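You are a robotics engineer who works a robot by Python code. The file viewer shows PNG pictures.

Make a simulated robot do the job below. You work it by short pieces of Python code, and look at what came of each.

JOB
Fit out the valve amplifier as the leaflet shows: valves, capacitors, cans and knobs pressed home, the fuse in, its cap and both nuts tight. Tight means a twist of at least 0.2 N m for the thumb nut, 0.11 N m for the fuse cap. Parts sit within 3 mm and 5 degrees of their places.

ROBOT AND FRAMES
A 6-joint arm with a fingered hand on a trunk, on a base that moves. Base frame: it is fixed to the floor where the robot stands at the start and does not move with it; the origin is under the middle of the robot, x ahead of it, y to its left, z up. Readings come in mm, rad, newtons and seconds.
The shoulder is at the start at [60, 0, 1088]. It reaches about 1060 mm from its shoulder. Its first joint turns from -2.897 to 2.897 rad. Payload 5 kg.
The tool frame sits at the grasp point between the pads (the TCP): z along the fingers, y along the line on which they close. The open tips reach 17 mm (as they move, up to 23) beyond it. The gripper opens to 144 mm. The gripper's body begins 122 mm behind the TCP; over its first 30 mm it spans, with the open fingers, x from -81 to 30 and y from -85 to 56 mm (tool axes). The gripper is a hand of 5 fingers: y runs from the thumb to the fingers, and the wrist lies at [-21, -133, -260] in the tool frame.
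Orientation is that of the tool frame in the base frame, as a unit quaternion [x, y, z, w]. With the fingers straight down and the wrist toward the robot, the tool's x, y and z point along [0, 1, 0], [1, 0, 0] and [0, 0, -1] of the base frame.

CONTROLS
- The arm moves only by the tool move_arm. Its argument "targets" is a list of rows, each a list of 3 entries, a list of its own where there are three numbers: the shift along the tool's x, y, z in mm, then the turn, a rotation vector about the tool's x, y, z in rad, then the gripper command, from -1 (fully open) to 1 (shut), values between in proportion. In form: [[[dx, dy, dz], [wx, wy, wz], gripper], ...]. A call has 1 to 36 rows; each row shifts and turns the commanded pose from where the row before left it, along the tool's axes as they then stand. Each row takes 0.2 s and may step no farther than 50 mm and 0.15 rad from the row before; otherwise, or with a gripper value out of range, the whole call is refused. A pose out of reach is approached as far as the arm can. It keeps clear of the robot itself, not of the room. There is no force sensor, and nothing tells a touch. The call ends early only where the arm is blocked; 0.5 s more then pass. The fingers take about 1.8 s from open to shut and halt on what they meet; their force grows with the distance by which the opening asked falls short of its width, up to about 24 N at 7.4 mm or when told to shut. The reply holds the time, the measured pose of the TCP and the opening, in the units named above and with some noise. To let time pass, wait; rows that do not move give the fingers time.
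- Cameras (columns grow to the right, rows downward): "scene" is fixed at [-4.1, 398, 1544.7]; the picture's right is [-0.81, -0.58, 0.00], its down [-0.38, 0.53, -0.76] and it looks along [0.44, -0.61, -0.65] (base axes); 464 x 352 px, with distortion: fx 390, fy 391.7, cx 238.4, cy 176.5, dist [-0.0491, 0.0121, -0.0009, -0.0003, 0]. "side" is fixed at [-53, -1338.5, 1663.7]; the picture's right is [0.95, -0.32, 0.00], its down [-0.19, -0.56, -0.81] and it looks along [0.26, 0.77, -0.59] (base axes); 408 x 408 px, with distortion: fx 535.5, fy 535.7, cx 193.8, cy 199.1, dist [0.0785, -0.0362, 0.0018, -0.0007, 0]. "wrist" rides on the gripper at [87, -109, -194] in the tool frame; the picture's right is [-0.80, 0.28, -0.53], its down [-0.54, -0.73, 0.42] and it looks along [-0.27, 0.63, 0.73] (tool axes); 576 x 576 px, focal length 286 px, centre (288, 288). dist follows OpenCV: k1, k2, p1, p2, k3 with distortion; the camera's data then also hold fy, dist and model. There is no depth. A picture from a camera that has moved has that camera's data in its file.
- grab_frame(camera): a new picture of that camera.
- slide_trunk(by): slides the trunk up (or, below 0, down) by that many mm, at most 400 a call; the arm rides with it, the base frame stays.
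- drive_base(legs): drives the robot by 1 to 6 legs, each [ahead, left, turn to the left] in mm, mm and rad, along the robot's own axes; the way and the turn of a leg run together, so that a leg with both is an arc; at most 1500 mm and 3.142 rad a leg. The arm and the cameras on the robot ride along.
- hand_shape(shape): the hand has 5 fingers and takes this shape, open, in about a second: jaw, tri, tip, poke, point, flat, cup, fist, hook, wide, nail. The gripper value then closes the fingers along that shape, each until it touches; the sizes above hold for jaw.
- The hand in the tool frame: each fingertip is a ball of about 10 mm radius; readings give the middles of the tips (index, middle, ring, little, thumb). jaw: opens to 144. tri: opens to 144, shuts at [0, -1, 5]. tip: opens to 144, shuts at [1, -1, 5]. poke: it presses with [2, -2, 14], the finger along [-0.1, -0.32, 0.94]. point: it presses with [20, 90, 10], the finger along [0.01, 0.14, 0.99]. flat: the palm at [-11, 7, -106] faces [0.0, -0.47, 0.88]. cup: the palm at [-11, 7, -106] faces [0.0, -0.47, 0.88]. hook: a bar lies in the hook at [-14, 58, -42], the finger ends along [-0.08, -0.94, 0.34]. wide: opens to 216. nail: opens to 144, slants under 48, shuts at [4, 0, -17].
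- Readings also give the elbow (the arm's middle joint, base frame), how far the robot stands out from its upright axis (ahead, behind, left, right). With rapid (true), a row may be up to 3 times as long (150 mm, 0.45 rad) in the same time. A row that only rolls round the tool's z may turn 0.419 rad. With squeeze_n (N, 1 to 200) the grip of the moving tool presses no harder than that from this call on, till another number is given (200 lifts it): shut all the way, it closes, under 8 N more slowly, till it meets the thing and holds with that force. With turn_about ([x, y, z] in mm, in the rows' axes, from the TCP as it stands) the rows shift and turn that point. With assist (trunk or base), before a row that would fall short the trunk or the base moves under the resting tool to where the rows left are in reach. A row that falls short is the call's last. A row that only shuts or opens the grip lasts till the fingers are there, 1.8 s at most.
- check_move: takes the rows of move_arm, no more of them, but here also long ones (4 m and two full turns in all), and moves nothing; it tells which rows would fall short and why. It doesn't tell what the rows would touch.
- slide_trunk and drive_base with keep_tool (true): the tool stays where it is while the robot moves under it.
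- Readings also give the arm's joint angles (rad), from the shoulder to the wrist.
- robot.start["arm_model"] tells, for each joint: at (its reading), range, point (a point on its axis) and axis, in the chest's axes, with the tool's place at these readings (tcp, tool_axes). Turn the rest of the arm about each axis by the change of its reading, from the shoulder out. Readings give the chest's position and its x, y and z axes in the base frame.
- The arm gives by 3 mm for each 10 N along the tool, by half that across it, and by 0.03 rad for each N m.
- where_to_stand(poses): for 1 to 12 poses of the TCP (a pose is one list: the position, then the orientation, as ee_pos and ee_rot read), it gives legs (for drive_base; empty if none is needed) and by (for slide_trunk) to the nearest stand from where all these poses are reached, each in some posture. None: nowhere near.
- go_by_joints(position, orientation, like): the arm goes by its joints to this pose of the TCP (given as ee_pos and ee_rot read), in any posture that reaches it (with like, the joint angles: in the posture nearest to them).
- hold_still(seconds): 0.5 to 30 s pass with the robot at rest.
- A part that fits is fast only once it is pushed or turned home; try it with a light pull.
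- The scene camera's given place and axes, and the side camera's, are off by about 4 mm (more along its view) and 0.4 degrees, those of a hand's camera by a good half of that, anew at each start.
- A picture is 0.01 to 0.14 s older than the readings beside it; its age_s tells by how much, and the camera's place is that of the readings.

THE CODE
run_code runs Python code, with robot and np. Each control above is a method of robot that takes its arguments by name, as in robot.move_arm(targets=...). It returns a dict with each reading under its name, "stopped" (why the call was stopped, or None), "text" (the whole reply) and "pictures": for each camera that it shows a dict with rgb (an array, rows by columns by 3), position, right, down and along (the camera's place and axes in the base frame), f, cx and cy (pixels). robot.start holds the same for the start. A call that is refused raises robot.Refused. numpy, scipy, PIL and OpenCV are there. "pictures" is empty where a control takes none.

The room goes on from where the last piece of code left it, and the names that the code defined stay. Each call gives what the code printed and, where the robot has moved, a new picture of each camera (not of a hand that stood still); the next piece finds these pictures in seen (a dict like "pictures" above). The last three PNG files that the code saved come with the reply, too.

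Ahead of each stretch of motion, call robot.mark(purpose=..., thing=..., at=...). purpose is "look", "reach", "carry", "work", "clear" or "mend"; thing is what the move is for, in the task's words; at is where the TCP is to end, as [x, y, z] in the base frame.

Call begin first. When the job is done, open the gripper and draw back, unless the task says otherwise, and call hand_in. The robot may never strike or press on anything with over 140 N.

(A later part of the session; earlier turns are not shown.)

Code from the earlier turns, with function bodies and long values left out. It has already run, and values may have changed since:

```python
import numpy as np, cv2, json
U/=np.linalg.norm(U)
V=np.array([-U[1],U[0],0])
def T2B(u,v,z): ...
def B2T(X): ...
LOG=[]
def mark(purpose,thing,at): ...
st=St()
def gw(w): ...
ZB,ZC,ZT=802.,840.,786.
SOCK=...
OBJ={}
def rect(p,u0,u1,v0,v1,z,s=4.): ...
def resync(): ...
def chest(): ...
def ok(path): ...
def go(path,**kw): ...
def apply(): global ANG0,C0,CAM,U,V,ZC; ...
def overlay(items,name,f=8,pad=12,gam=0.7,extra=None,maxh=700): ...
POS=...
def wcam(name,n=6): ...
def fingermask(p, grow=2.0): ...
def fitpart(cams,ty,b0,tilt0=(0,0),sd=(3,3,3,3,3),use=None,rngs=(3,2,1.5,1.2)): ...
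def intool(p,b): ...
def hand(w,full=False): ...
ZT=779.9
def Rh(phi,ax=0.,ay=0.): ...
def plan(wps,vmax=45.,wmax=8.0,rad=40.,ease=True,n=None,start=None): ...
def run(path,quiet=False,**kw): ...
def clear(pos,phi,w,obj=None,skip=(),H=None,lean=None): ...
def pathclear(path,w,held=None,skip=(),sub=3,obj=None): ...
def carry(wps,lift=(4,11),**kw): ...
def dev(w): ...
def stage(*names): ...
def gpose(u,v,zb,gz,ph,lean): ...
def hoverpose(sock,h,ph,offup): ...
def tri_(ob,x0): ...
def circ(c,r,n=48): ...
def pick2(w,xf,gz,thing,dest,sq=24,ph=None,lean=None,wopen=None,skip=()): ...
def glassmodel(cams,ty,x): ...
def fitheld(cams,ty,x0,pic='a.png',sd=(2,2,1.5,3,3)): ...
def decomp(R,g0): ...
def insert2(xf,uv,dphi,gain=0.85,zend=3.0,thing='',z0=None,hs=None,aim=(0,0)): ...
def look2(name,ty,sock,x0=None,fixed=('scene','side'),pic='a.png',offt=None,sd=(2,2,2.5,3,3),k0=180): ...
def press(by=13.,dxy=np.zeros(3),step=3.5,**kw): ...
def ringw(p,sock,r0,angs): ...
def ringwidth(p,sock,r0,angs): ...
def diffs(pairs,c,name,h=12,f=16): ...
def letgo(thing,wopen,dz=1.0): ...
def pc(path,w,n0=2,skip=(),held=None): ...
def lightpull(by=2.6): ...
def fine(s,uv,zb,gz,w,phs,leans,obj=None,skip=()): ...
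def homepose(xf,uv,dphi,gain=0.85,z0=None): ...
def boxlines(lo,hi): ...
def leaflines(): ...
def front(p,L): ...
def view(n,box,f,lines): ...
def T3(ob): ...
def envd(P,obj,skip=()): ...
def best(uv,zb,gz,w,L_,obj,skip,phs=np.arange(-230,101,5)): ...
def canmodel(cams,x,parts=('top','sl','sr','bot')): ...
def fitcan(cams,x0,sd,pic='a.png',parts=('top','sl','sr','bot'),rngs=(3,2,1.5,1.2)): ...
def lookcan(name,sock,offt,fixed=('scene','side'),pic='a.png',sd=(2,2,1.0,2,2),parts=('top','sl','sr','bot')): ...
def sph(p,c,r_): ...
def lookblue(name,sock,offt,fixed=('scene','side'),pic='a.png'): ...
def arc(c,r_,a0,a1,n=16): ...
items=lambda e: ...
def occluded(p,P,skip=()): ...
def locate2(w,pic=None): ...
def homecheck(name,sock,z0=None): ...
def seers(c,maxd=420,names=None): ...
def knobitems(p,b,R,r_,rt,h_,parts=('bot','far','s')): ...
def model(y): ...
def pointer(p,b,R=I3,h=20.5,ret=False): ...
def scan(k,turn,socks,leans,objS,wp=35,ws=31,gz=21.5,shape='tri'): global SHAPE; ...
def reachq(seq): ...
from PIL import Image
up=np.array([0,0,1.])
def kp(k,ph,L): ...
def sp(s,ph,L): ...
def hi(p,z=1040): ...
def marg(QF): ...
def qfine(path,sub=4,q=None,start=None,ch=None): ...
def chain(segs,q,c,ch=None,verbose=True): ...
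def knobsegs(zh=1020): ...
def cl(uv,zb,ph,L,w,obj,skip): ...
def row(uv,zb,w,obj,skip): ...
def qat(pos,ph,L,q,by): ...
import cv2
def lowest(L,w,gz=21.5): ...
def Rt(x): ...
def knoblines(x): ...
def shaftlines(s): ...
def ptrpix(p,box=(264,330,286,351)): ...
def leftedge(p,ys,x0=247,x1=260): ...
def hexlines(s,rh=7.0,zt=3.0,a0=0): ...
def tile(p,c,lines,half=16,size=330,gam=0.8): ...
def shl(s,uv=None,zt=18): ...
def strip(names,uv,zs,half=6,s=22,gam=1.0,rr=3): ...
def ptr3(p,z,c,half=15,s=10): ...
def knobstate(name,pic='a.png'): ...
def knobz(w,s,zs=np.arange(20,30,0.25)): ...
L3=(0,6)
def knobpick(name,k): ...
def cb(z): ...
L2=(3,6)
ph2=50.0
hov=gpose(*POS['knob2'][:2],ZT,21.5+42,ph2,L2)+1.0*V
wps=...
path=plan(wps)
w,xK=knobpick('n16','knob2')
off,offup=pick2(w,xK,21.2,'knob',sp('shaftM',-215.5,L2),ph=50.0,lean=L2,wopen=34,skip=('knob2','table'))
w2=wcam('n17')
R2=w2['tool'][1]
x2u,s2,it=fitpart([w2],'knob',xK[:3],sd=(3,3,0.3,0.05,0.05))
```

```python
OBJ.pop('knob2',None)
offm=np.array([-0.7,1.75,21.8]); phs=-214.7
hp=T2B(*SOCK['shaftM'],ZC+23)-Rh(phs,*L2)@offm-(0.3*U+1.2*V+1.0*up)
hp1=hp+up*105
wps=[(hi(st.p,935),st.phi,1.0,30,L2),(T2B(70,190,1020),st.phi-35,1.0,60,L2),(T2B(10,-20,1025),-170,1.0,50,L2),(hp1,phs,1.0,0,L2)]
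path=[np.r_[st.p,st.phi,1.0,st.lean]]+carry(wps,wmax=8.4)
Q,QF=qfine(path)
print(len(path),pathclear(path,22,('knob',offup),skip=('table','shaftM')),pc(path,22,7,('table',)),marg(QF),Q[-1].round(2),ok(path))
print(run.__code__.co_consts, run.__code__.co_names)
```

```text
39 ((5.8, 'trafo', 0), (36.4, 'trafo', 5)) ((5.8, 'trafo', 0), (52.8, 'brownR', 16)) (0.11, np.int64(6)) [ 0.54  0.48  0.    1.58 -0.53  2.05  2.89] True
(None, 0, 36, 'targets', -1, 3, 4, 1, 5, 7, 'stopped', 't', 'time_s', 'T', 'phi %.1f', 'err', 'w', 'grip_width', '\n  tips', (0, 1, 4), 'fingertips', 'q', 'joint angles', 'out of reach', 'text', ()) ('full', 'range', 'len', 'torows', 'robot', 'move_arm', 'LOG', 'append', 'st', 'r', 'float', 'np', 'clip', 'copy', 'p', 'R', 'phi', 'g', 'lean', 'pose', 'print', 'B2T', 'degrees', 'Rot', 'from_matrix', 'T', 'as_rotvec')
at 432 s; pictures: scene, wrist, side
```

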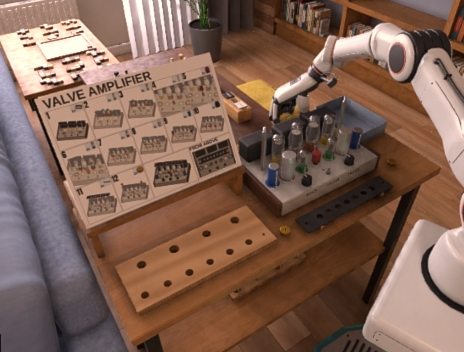

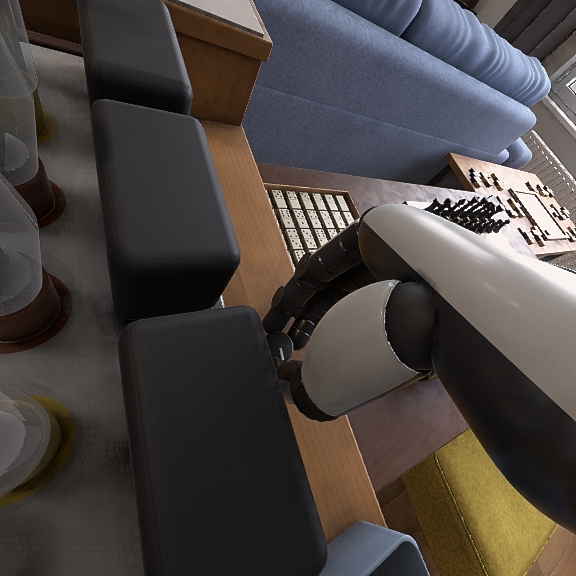

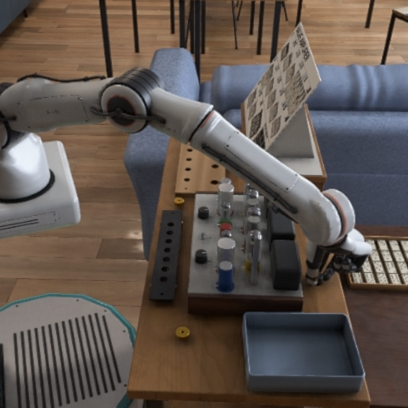

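```python
mark('carry','knob',sp('shaftM',phs,L2))
n1_=len(path)-33
go(path[:n1_],quiet=True); go(path[n1_:])
w=wcam('n18'); 
try: locate2(w)
except Exception as ex: print(ex)
dev(w)
t,R=w['tool']; b0=t+R@offm; top=b0+R@(R2.T@up)*21.7
e,a=ptr3(w,top[2],top); print('by hand',B2T(b0)-[0,0,ZC],'top by pointer',e-1.9*np.array([-np.sin(np.radians(a)),np.cos(np.radians(a))]),a)
zb=B2T(b0)[2]-ZC
assert st.r['grip_width']>12 and abs(B2T(b0)[0])<4 and abs(B2T(b0)[1]+53.5)<4
def trunk(by):
    r=robot.slide_trunk(by=float(by)); LOG.append(r); st.r=r; print(r['stopped'],r['chest position']); resync()
trunk(-(zb-23.5))
w=wcam('n19'); locate2(w); dev(w); fingermask(w)
t,R=w['tool']; b0=t+R@offm; top=b0+R@(R2.T@up)*21.7
e,a=ptr3(w,top[2],top); print('by hand',B2T(b0)-[0,0,ZC],'top by pointer',e-1.9*np.array([-np.sin(np.radians(a)),np.cos(np.radians(a))]),a)
xK3,sK,it=fitpart([w],'knob',b0,sd=(2,2,0.4,3,3))
print('outline',B2T(xK3[:3])-[0,0,ZC],xK3[3:],sK,intool(w,xK3[:3]))
overlay(it,'a.png',f=14,pad=14)
```

```text
t 440.6 stopped None T [ -2.33 -53.42 987.  ] phi -214.7 err [ 0.25  0.84 -0.09] [ 0.01  0.08 -0.02] w 18.0 
  tips [[12.4, 18.3, 5.8], [-13.0, 16.4, 5.4], [0.8, -18.9, 3.2]] q [0.538, 0.482, 0.0, 1.571, -0.531, 2.054, 2.889]
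locate2 10 [-0.06 -0.74  0.44 -0.08  0.03  0.  ] [0.25 0.25 0.25]
dev u,v,z [-0.08  1.18  1.17] rot [-0.03  0.04  0.05]
by hand [ -0.57 -53.58 128.17] top by pointer [ -0.86 -54.72] 2.4613406747698714
None [-171.3, -189.2, 1009.1]
cmd [ -1.65 -52.94 882.46] -214.64971099241546 1.0302892086328939
locate2 10 [ 0.78 -0.98  0.94 -0.15  0.06 -0.04] [0.1  0.08 0.21]
dev u,v,z [0.01 1.17 2.73] rot [-0.09 -0.06  0.16]
by hand [ -0.65 -53.15  25.1 ] top by pointer [ -0.48 -53.95] 2.0323153630818056
outline [ -0.08 -53.31  25.1 ] [-0.4  -1.26] [0.21 0.36 0.4  2.43 0.98] [-0.14  1.55 21.88]
at 442 s; pictures: scene, wrist, side, a.png
```

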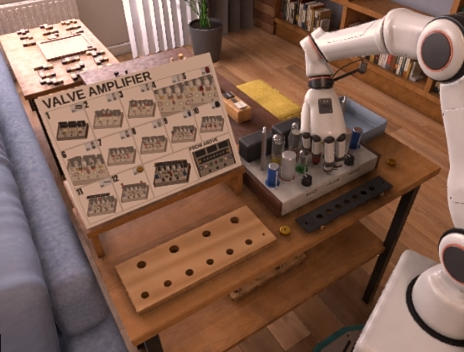

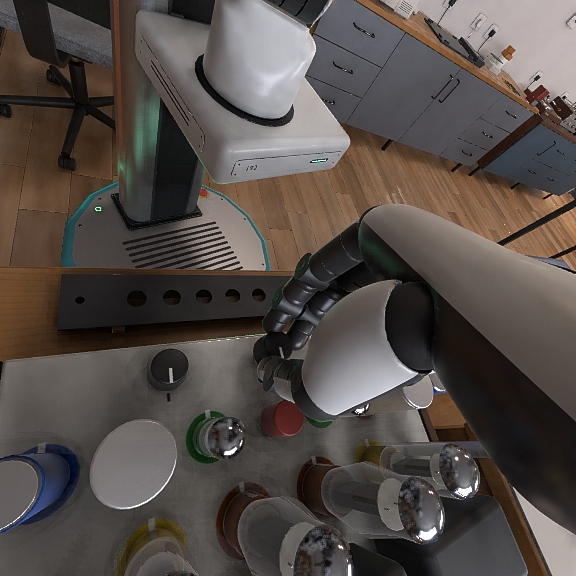

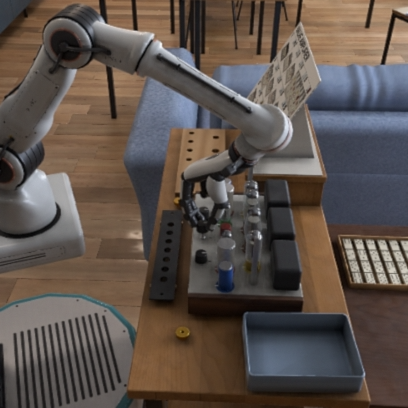

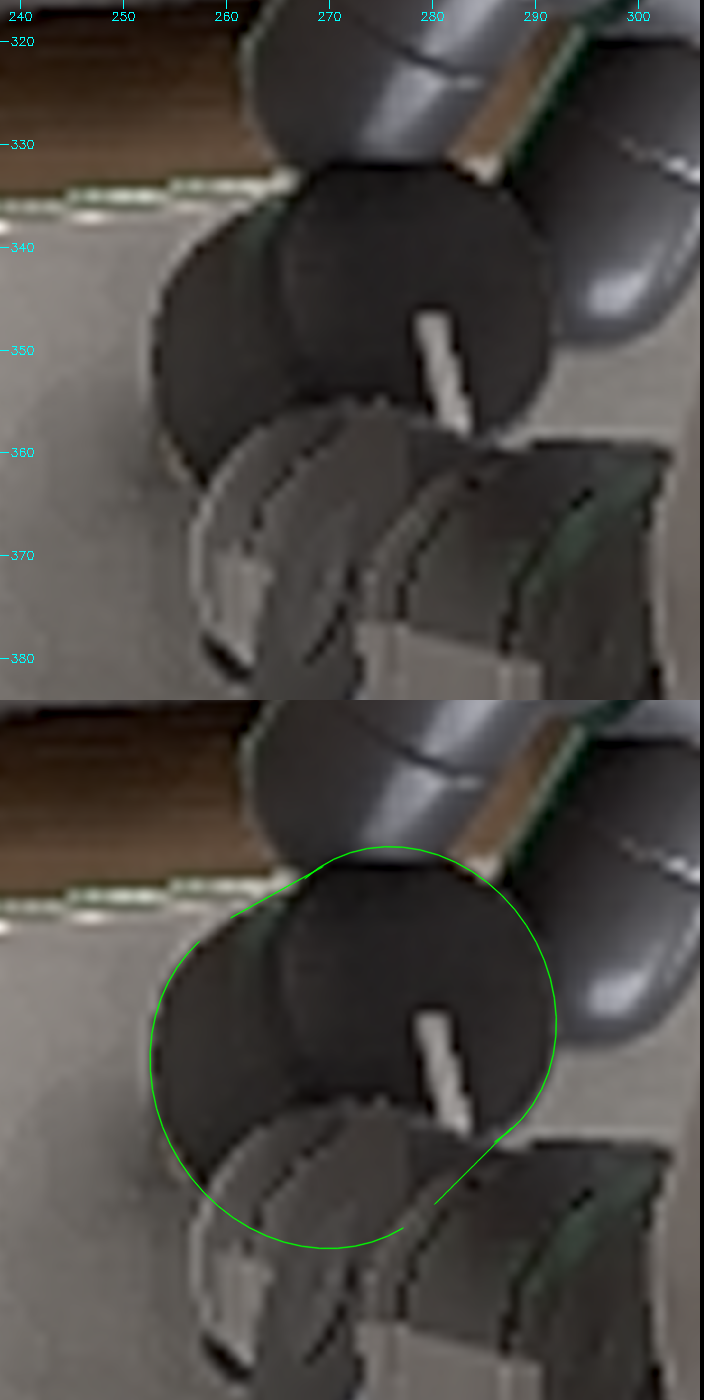

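```python
offm=np.array([-0.3,1.75,21.85])
zb=B2T(w['tool'][0]+w['tool'][1]@offm)[2]-ZC
st.zhome=st.p[2]-zb+2.5
p0=st.p.copy()+0.15*U; ph=st.phi-1.1
mark('work','knob',cb(3)[:3])
go([cb(z) for z in (21,17.5,15,13,11,9.5)])
w=knobstate('n20')
```

```text
t 444.1 stopped None T [ -3.  -53.9 867.7] phi -215.7 err [-0.35  1.75  0.83] [ 0.24 -0.01  0.19] w 17.5 
  tips [[13.0, 18.0, 4.1], [-11.6, 16.0, 5.1], [0.6, -19.9, 4.0]] q [0.541, 0.503, 0.0, 1.583, -0.497, 2.009, 2.918]
locate2 11 [-0.11 -1.39  0.6  -0.19  0.1  -0.04] [0.07 0.06 0.19]
dev u,v,z [-0.09  0.9   1.92] rot [-0.03  0.11  0.19]
cmd bottom 9.5 bottom by hand [ -0.31 -53.72   8.69] top by pointer [ -0.29 -53.64] angle -0.2
at 444 s; pictures: scene, wrist, side, a.png
```

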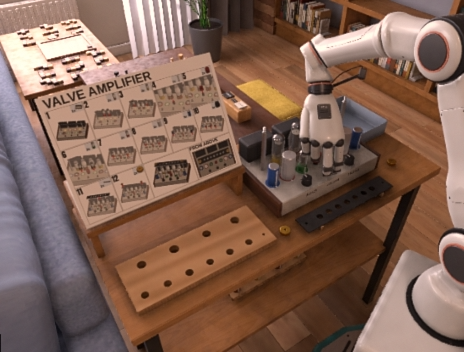

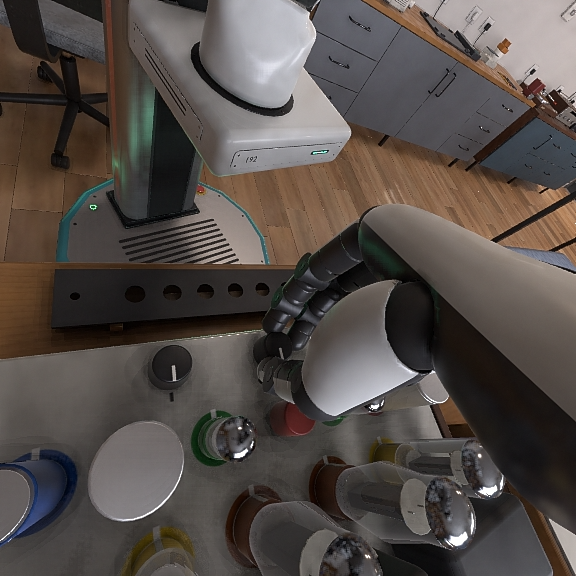

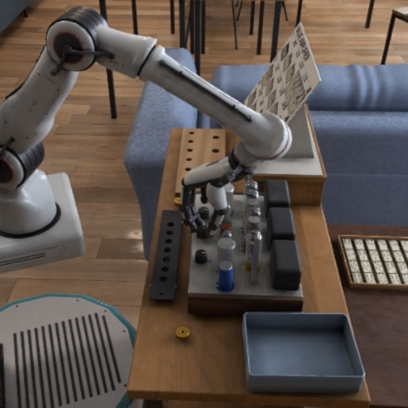

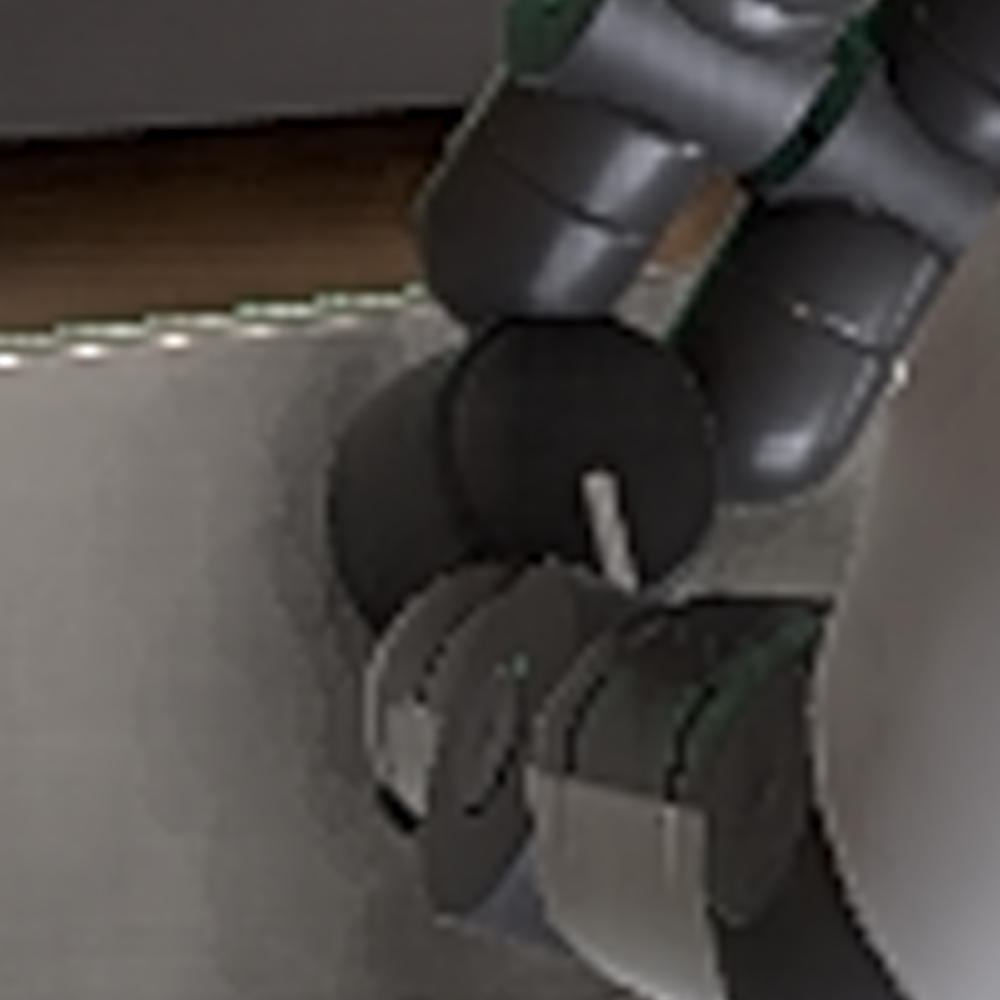

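```python
go([cb(z) for z in (6,2.5,-1,-4.5,-7.5,-9.5,-9.5)])
w=knobstate('n21'); print(knobz(w,'shaftM'), knobz(w,'shaftR'))
```

```text
t 445.7 stopped None T [ -1.54 -52.15 861.4 ] phi -215.7 err [ 0.75 -0.25 13.53] [ 0.13 -0.05 -0.06] w 18.8 
  tips [[11.1, 17.7, 4.8], [-13.6, 16.2, 5.0], [0.6, -19.9, 4.0]] q [0.543, 0.513, 0.0, 1.588, -0.482, 1.984, 2.932]
locate2 11 [ 0.45 -0.02  0.34 -0.17  0.09  0.03] [0.07 0.05 0.19]
dev u,v,z [-0.37  1.03 13.92] rot [-0.1   0.03 -0.05]
cmd bottom -9.5 bottom by hand [ -0.57 -53.56   1.7 ] top by pointer [ -1.05 -54.23] angle -0.0
(np.float64(0.3), 'bottom', np.float64(3.5500000000000007), array([ -0.09, -53.83]), np.float64(-0.1)) (np.float64(0.34), 'bottom', np.float64(5.050000000000001), array([ 80.09, -53.73]), np.float64(-0.7))
at 446 s; pictures: scene, wrist, side, a.png
```

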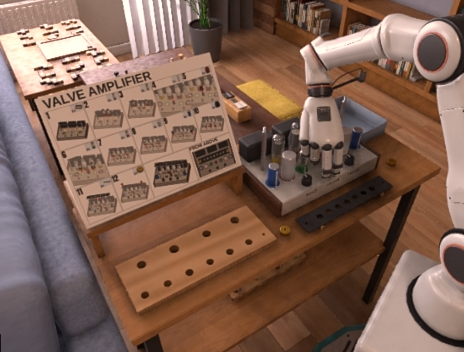

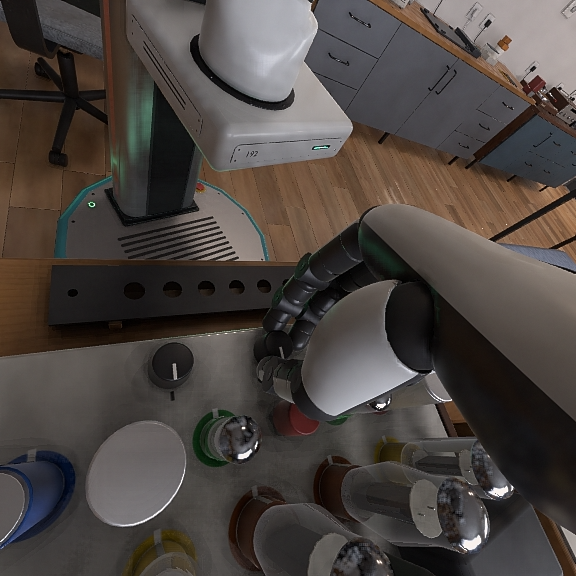

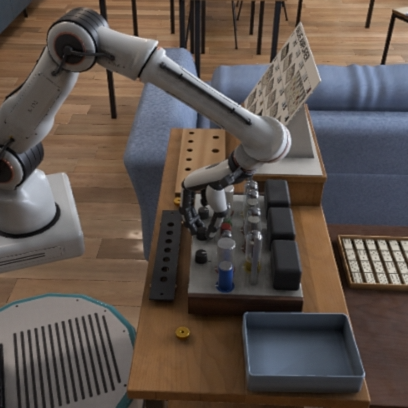

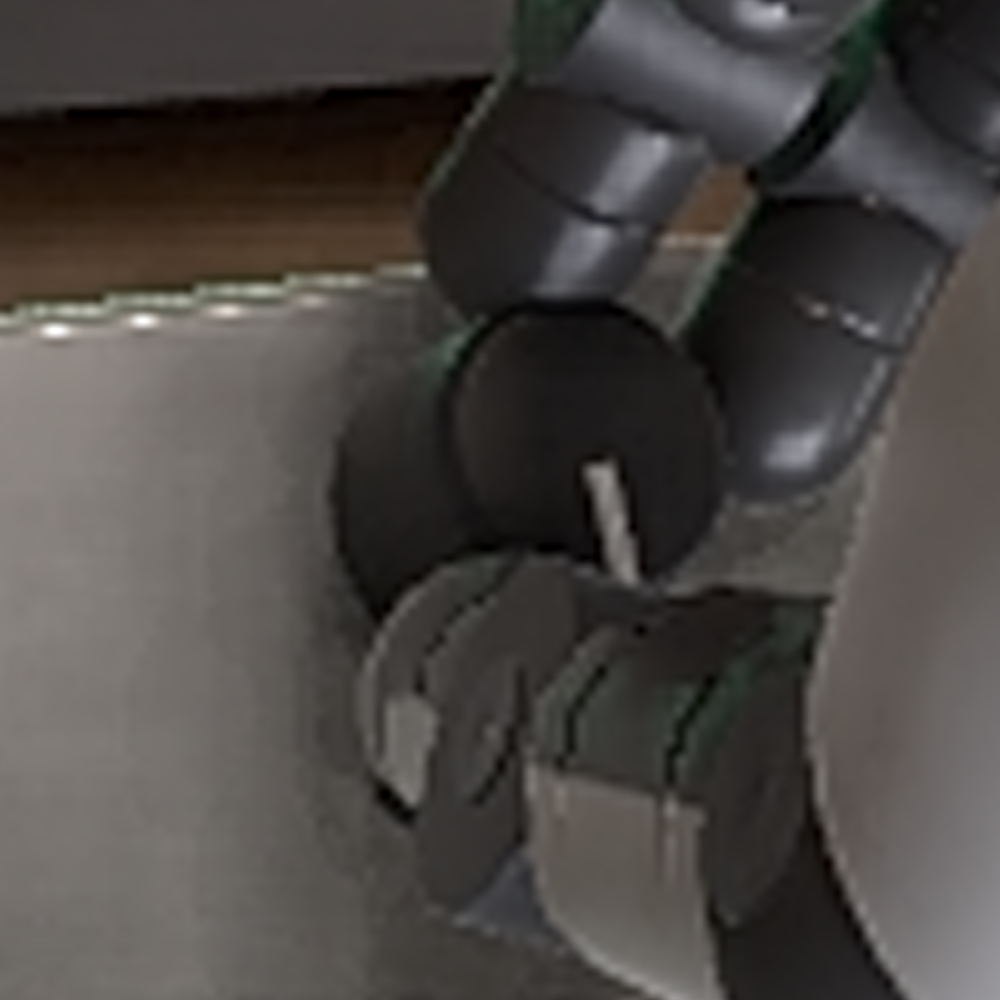

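```python
go([cb(z) for z in (-3.5,2.5,4.5,6,7.2)])
w=knobstate('n22'); print(knobz(w,'shaftM'), knobz(w,'shaftR'))
```

```text
t 447.0 stopped None T [ -2.75 -52.62 864.  ] phi -215.7 err [ 0.75  1.05 -0.57] [0.2  0.1  0.07] w 17.7 
  tips [[12.5, 18.1, 5.6], [-12.9, 16.4, 4.4], [0.6, -19.9, 4.0]] q [0.543, 0.506, 0.0, 1.587, -0.49, 1.997, 2.923]
locate2 11 [-0.19 -1.15  0.18 -0.15  0.09 -0.01] [0.07 0.06 0.19]
dev u,v,z [ 0.14  1.15 -0.36] rot [0.04 0.18 0.05]
cmd bottom 7.2 bottom by hand [ -0.1  -53.51   4.12] top by pointer [  0.27 -53.94] angle 0.4
(np.float64(0.53), 'bottom', np.float64(3.5500000000000007), array([ -0.02, -54.05]), np.float64(0.4)) (np.float64(0.33), 'bottom', np.float64(4.550000000000001), array([ 80.09, -53.71]), np.float64(-0.0))
at 447 s; pictures: scene, wrist, side, a.png
```

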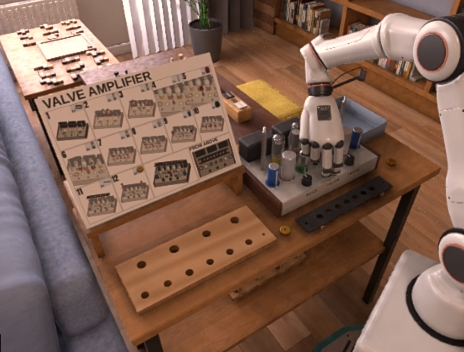

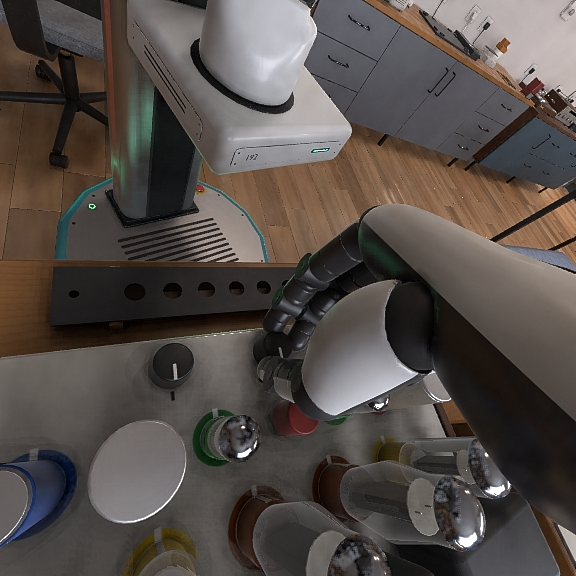

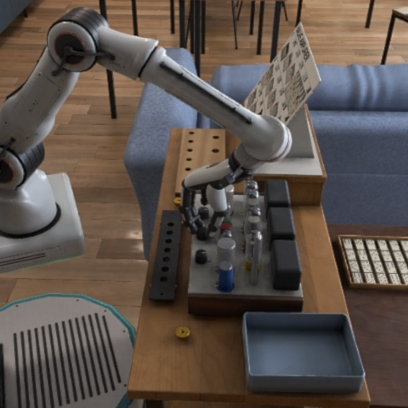

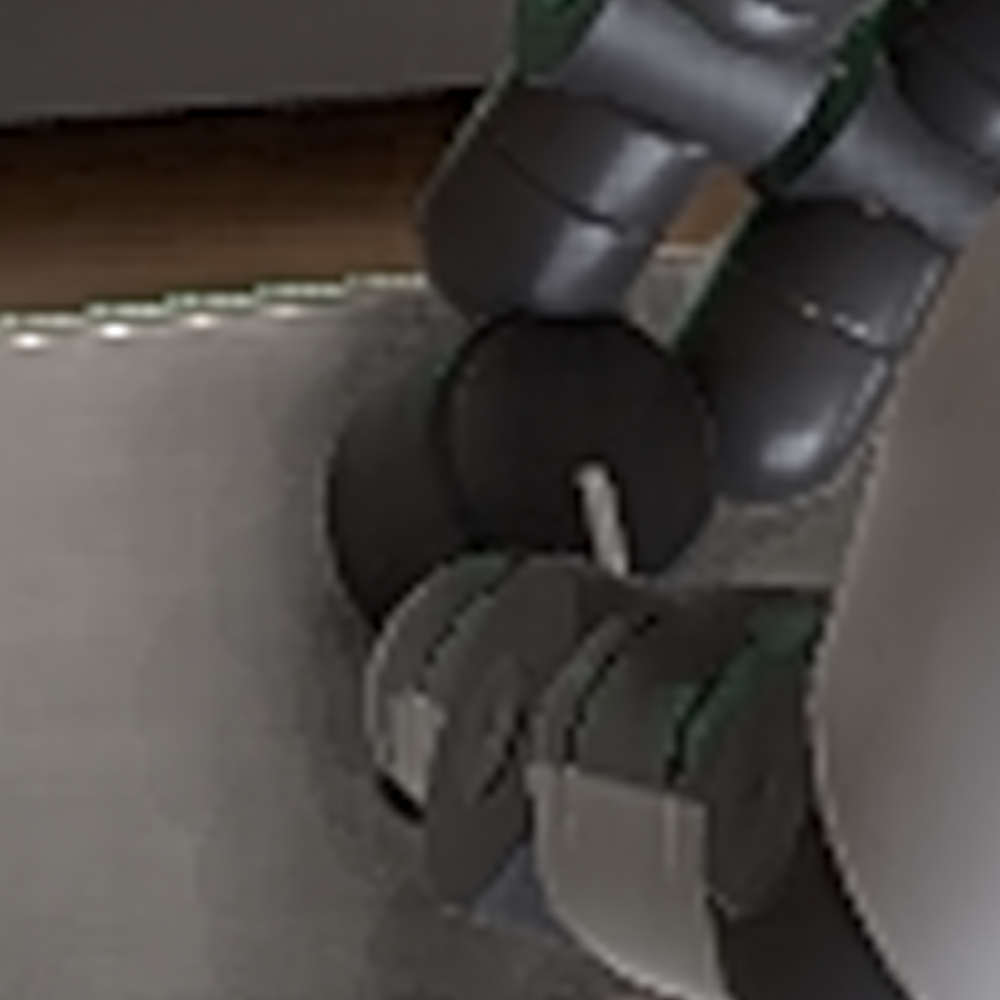

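```python
OBJ['shaftM']=['knob',-0.2,-53.55,ZC+3.5]
ims=[]
for n in ['n0','n18','n22','k2','k4','b2','b7']:
    im=rect(CAM[n],-180,180,-175,-100,796.3,s=5).astype(float)
    im=(np.clip(im/255.,0,1)**0.6*255).astype(np.uint8).copy()
    cv2.putText(im,n,(3,16),0,0.6,(255,255,0),1)
    for u in (-145,145): cv2.drawMarker(im,(int((u+180)*5),int((-100+138)*5)),(0,255,0),cv2.MARKER_CROSS,10,1)
    ims.append(im)
Image.fromarray(np.vstack(ims[:4])).save('a.png'); Image.fromarray(np.vstack(ims[4:])).save('b.png')
```

```text
at 447 s; pictures: a.png, b.png
```

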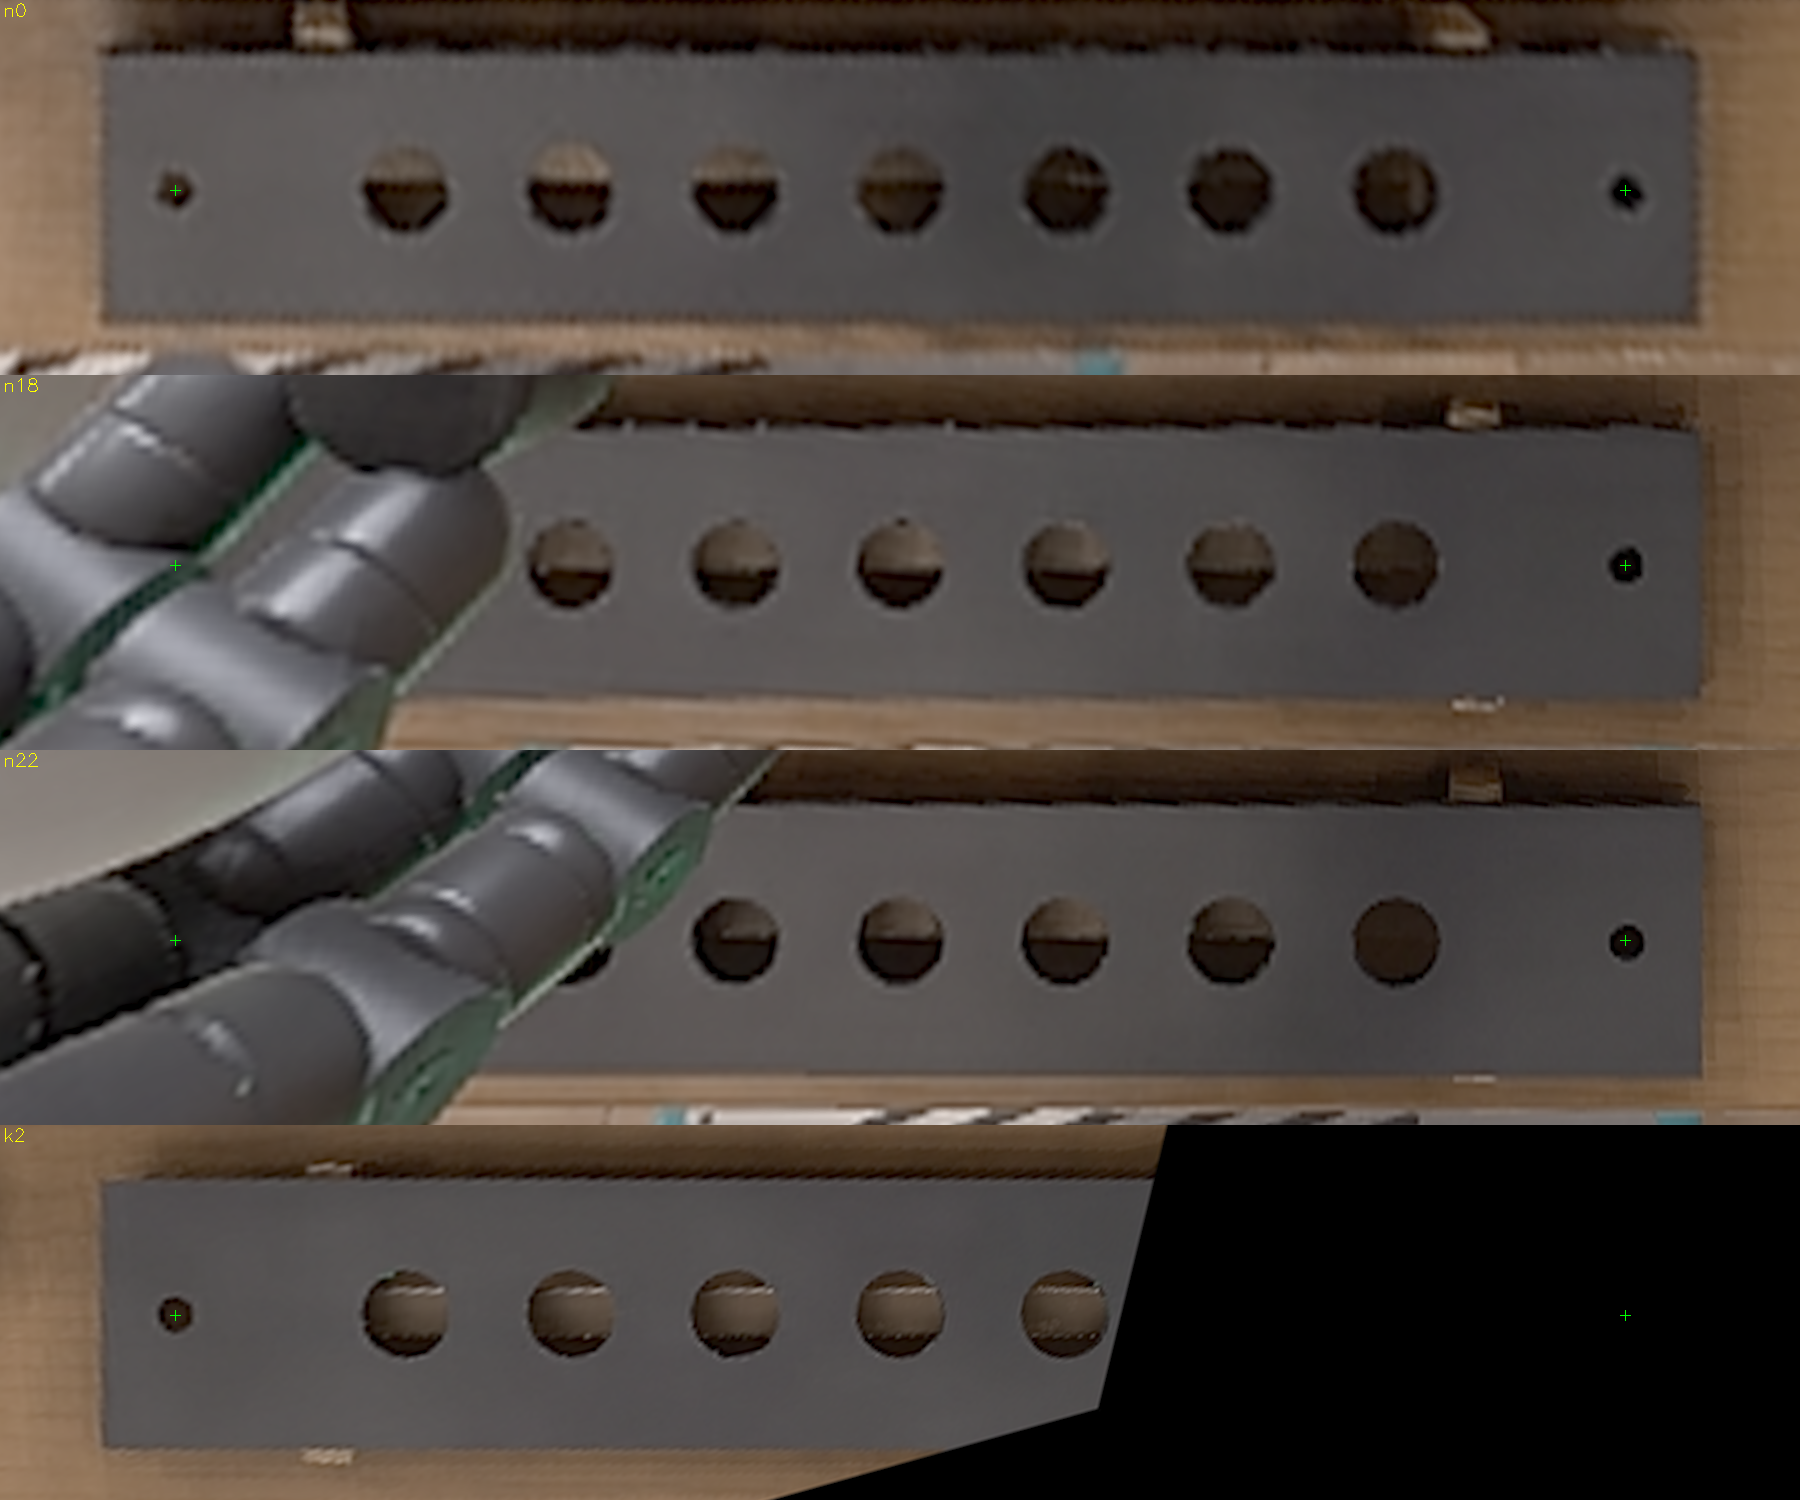

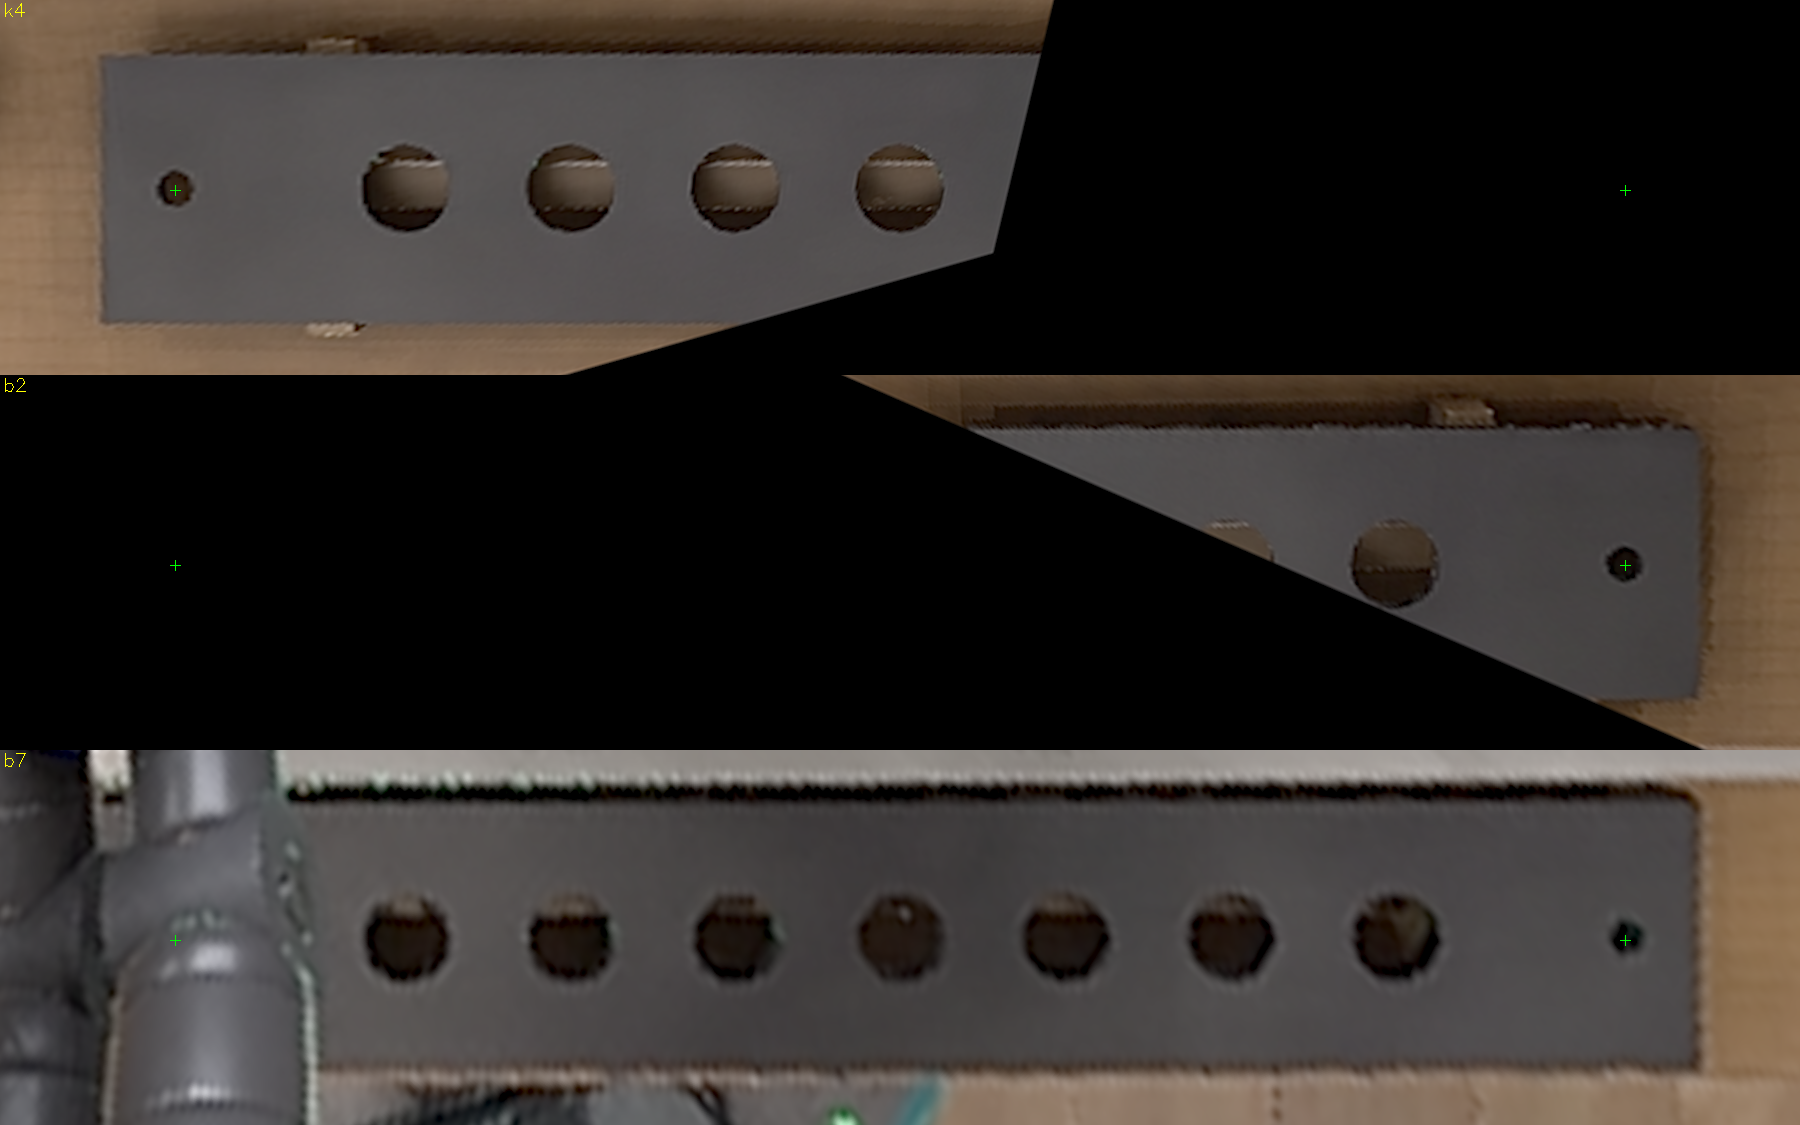

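```python
POST={'L':(-145,60),'R':(145,60)}
for k in POST: print(k,sorted(seers(T2B(*POST[k],975),260),key=lambda x:x[1])[:26])
def postl(uv,zs=968,zt=982,rp=6):
    c=T2B(*uv,0); return [circ(c+up*zs,rp),circ(c+up*zt,3),circ(c+up*zs,3)]
```

```text
L [('n8', 73), ('n7', 74), ('n9', 75), ('n6', 80), ('n5', 85), ('n4', 86), ('n3', 91), ('g11', 95), ('g12', 96), ('g10', 99), ('g9', 107), ('r2', 137), ('m', 160), ('l', 161), ('j', 163), ('i', 164), ('k', 164), ('h', 165), ('z', 177), ('g', 181), ('y', 181), ('x', 190), ('u', 212), ('t', 218), ('s', 234), ('n0', 244)]
R [('n14', 174), ('n15', 175), ('n13', 178), ('cs22c', 180), ('cs22', 183), ('cs22b', 183), ('cs23', 183), ('cs20', 184), ('cs21', 184), ('cs19', 185), ('n12', 188), ('cs26', 190), ('cs24', 191), ('cs25', 191), ('b3', 191), ('cs9', 192), ('cs10', 192), ('cs11', 192), ('cs11b', 192), ('cs14', 192), ('cs16', 192), ('cs18', 192), ('cs27', 192), ('cs5', 193), ('cs5b', 193), ('cs6', 193)]
at 447 s; pictures: none, as the robot has not moved
```

```python
rows=[]
for k,names in [('L',['n9','n3','g11','r2','m','n0']),('R',['n15','n12','cs22','cs9','b3','n18'])]:
    rows.append(np.hstack([tile(CAM[n],T2B(*POST[k],974),postl(POST[k]),half=17) for n in names]))
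Image.fromarray(np.vstack(rows)).save('a.png')
```

```text
at 447 s; pictures: a.png
```

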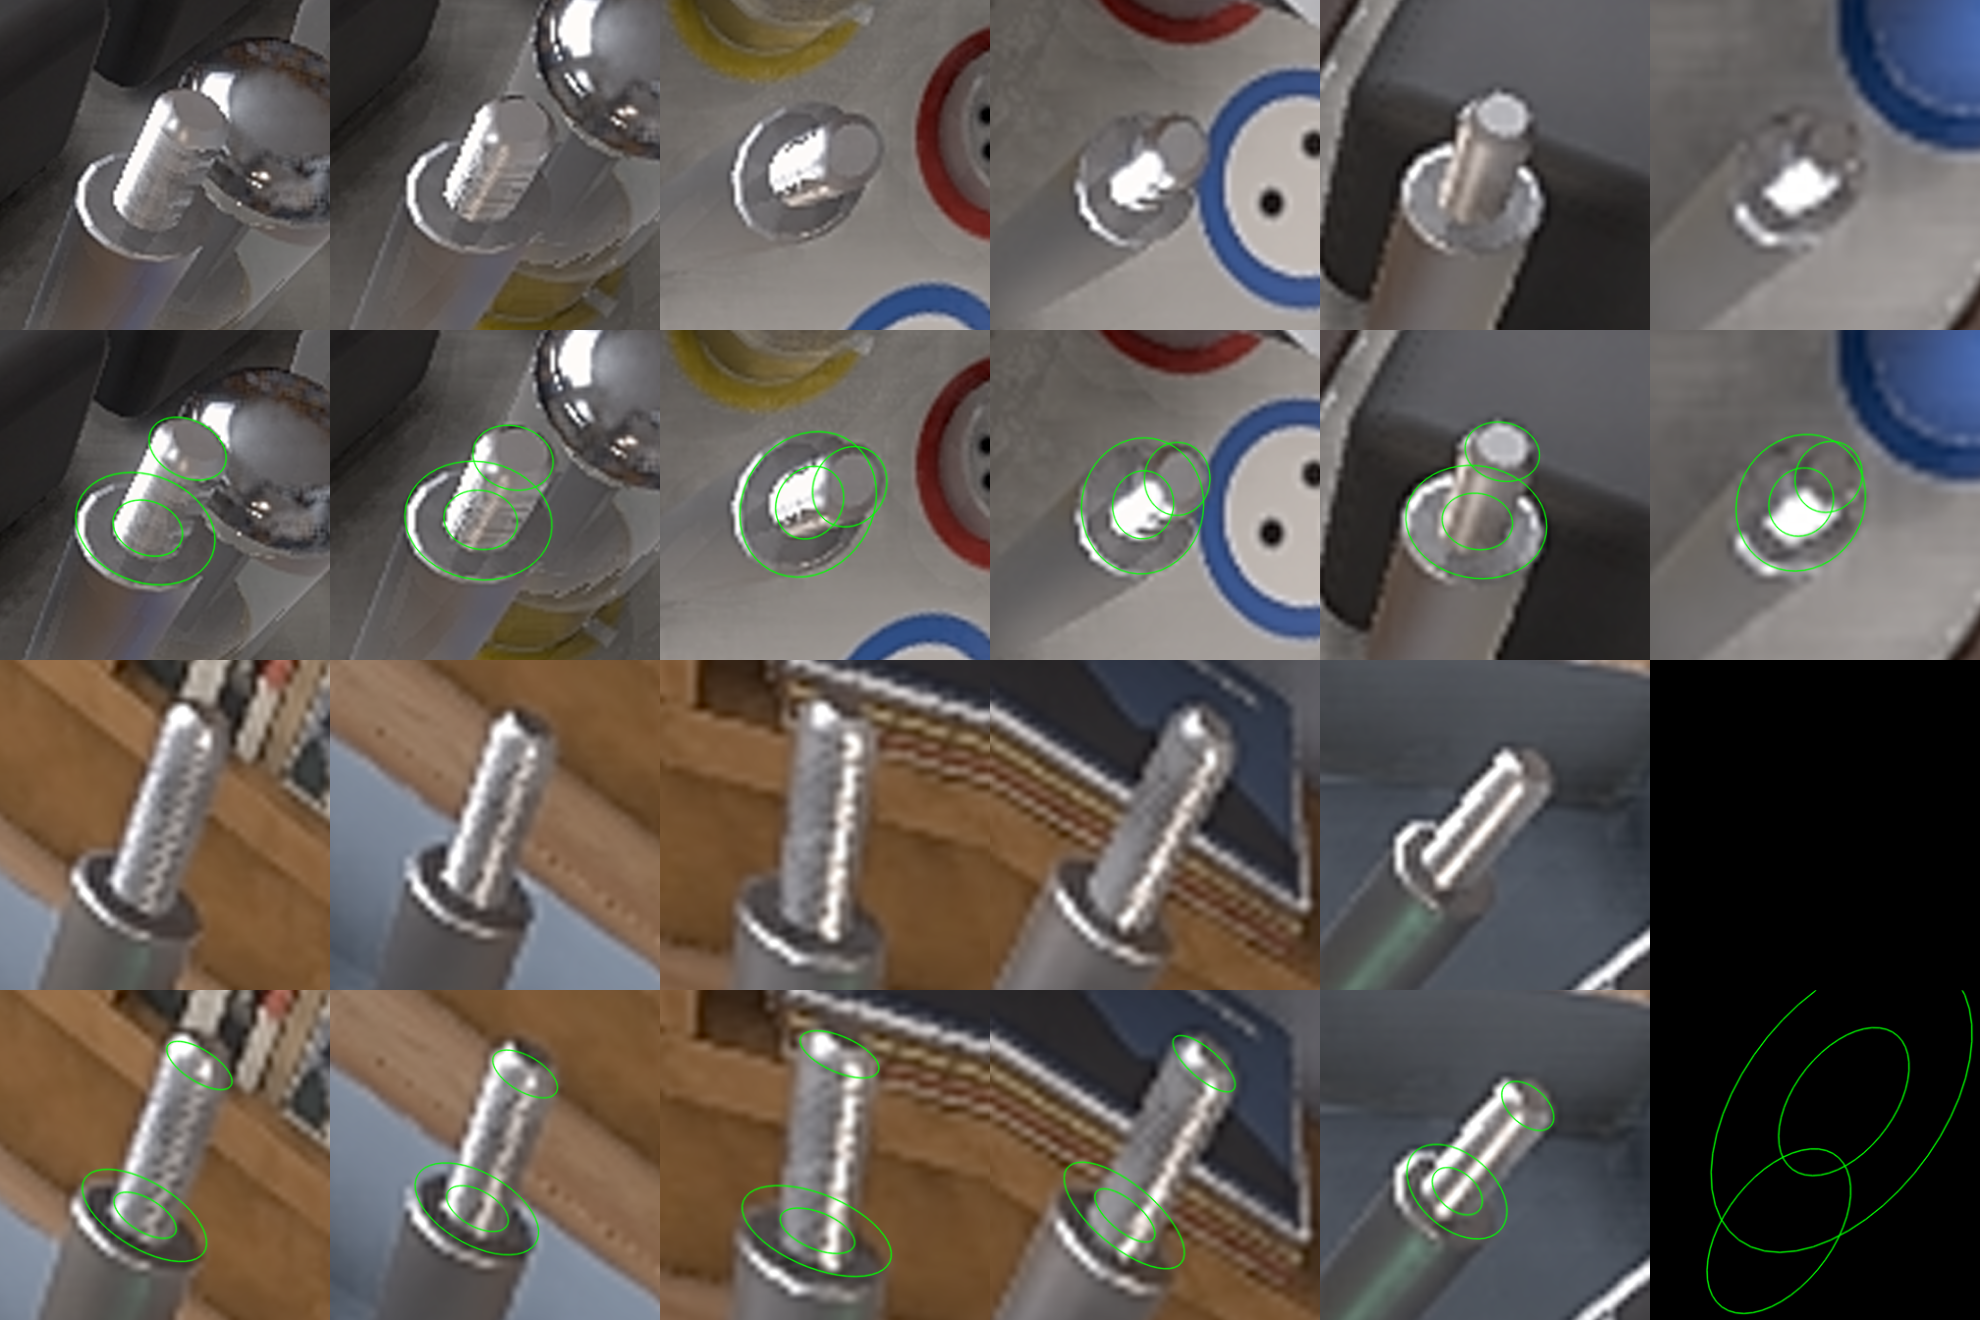

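```python
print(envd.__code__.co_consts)
ZP=796.3
def ppose(uv,zmid,ph,L,g=np.array([0,0,4.7])):
    return T2B(*uv,zmid)-Rh(ph,*L)@g
c0,h0=chest()
for ph in (-180,0):
  for L in [(0,0),(3,0),(-3,0),(6,0),(-6,0)]:
    p_=ppose((0,-138),795,ph,L); p2=ppose((0,60),969,ph,L)
    print(ph,L,[clear(p_,ph,w_,skip=('table','plate'),lean=L) for w_ in (54,62,66)],clear(p2,ph,62,skip=('plate',),lean=L))
P_,r_=hand(62); P_=np.array(P_); r_=np.array(r_)
for z in (5,-5,-15,-25,-35,-45,-60):
    m=(abs(P_[:,2]-z)<6)&(P_[:,1]<0)
    if m.any(): print(z,(P_[m,1]-r_[m]).min().round(1))
```

```text
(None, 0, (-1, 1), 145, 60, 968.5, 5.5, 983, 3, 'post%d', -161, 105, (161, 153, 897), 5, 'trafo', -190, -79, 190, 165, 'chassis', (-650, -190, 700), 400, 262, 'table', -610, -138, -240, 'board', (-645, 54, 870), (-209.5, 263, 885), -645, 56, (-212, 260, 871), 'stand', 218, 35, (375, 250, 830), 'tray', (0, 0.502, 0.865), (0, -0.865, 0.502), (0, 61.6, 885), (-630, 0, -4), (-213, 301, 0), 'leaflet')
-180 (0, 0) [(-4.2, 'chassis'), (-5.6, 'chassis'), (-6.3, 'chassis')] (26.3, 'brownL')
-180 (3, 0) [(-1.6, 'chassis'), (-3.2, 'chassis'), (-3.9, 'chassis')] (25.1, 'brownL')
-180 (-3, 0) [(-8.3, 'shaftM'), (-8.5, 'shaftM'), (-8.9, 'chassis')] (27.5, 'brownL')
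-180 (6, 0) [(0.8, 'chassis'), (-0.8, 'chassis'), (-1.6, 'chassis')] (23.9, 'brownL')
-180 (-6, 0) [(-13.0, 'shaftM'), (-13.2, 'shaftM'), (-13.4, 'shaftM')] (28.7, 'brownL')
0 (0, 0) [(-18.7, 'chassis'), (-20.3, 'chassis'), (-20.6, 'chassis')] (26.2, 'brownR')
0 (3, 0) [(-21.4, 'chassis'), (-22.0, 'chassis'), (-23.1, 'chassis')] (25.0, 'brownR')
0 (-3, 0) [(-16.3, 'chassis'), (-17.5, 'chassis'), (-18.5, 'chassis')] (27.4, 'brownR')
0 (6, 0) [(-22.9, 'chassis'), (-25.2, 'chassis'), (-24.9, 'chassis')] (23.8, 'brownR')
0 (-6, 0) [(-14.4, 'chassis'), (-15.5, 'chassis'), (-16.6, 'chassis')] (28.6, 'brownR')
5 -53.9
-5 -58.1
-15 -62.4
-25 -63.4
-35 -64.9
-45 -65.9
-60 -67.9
at 447 s; pictures: none, as the robot has not moved
```

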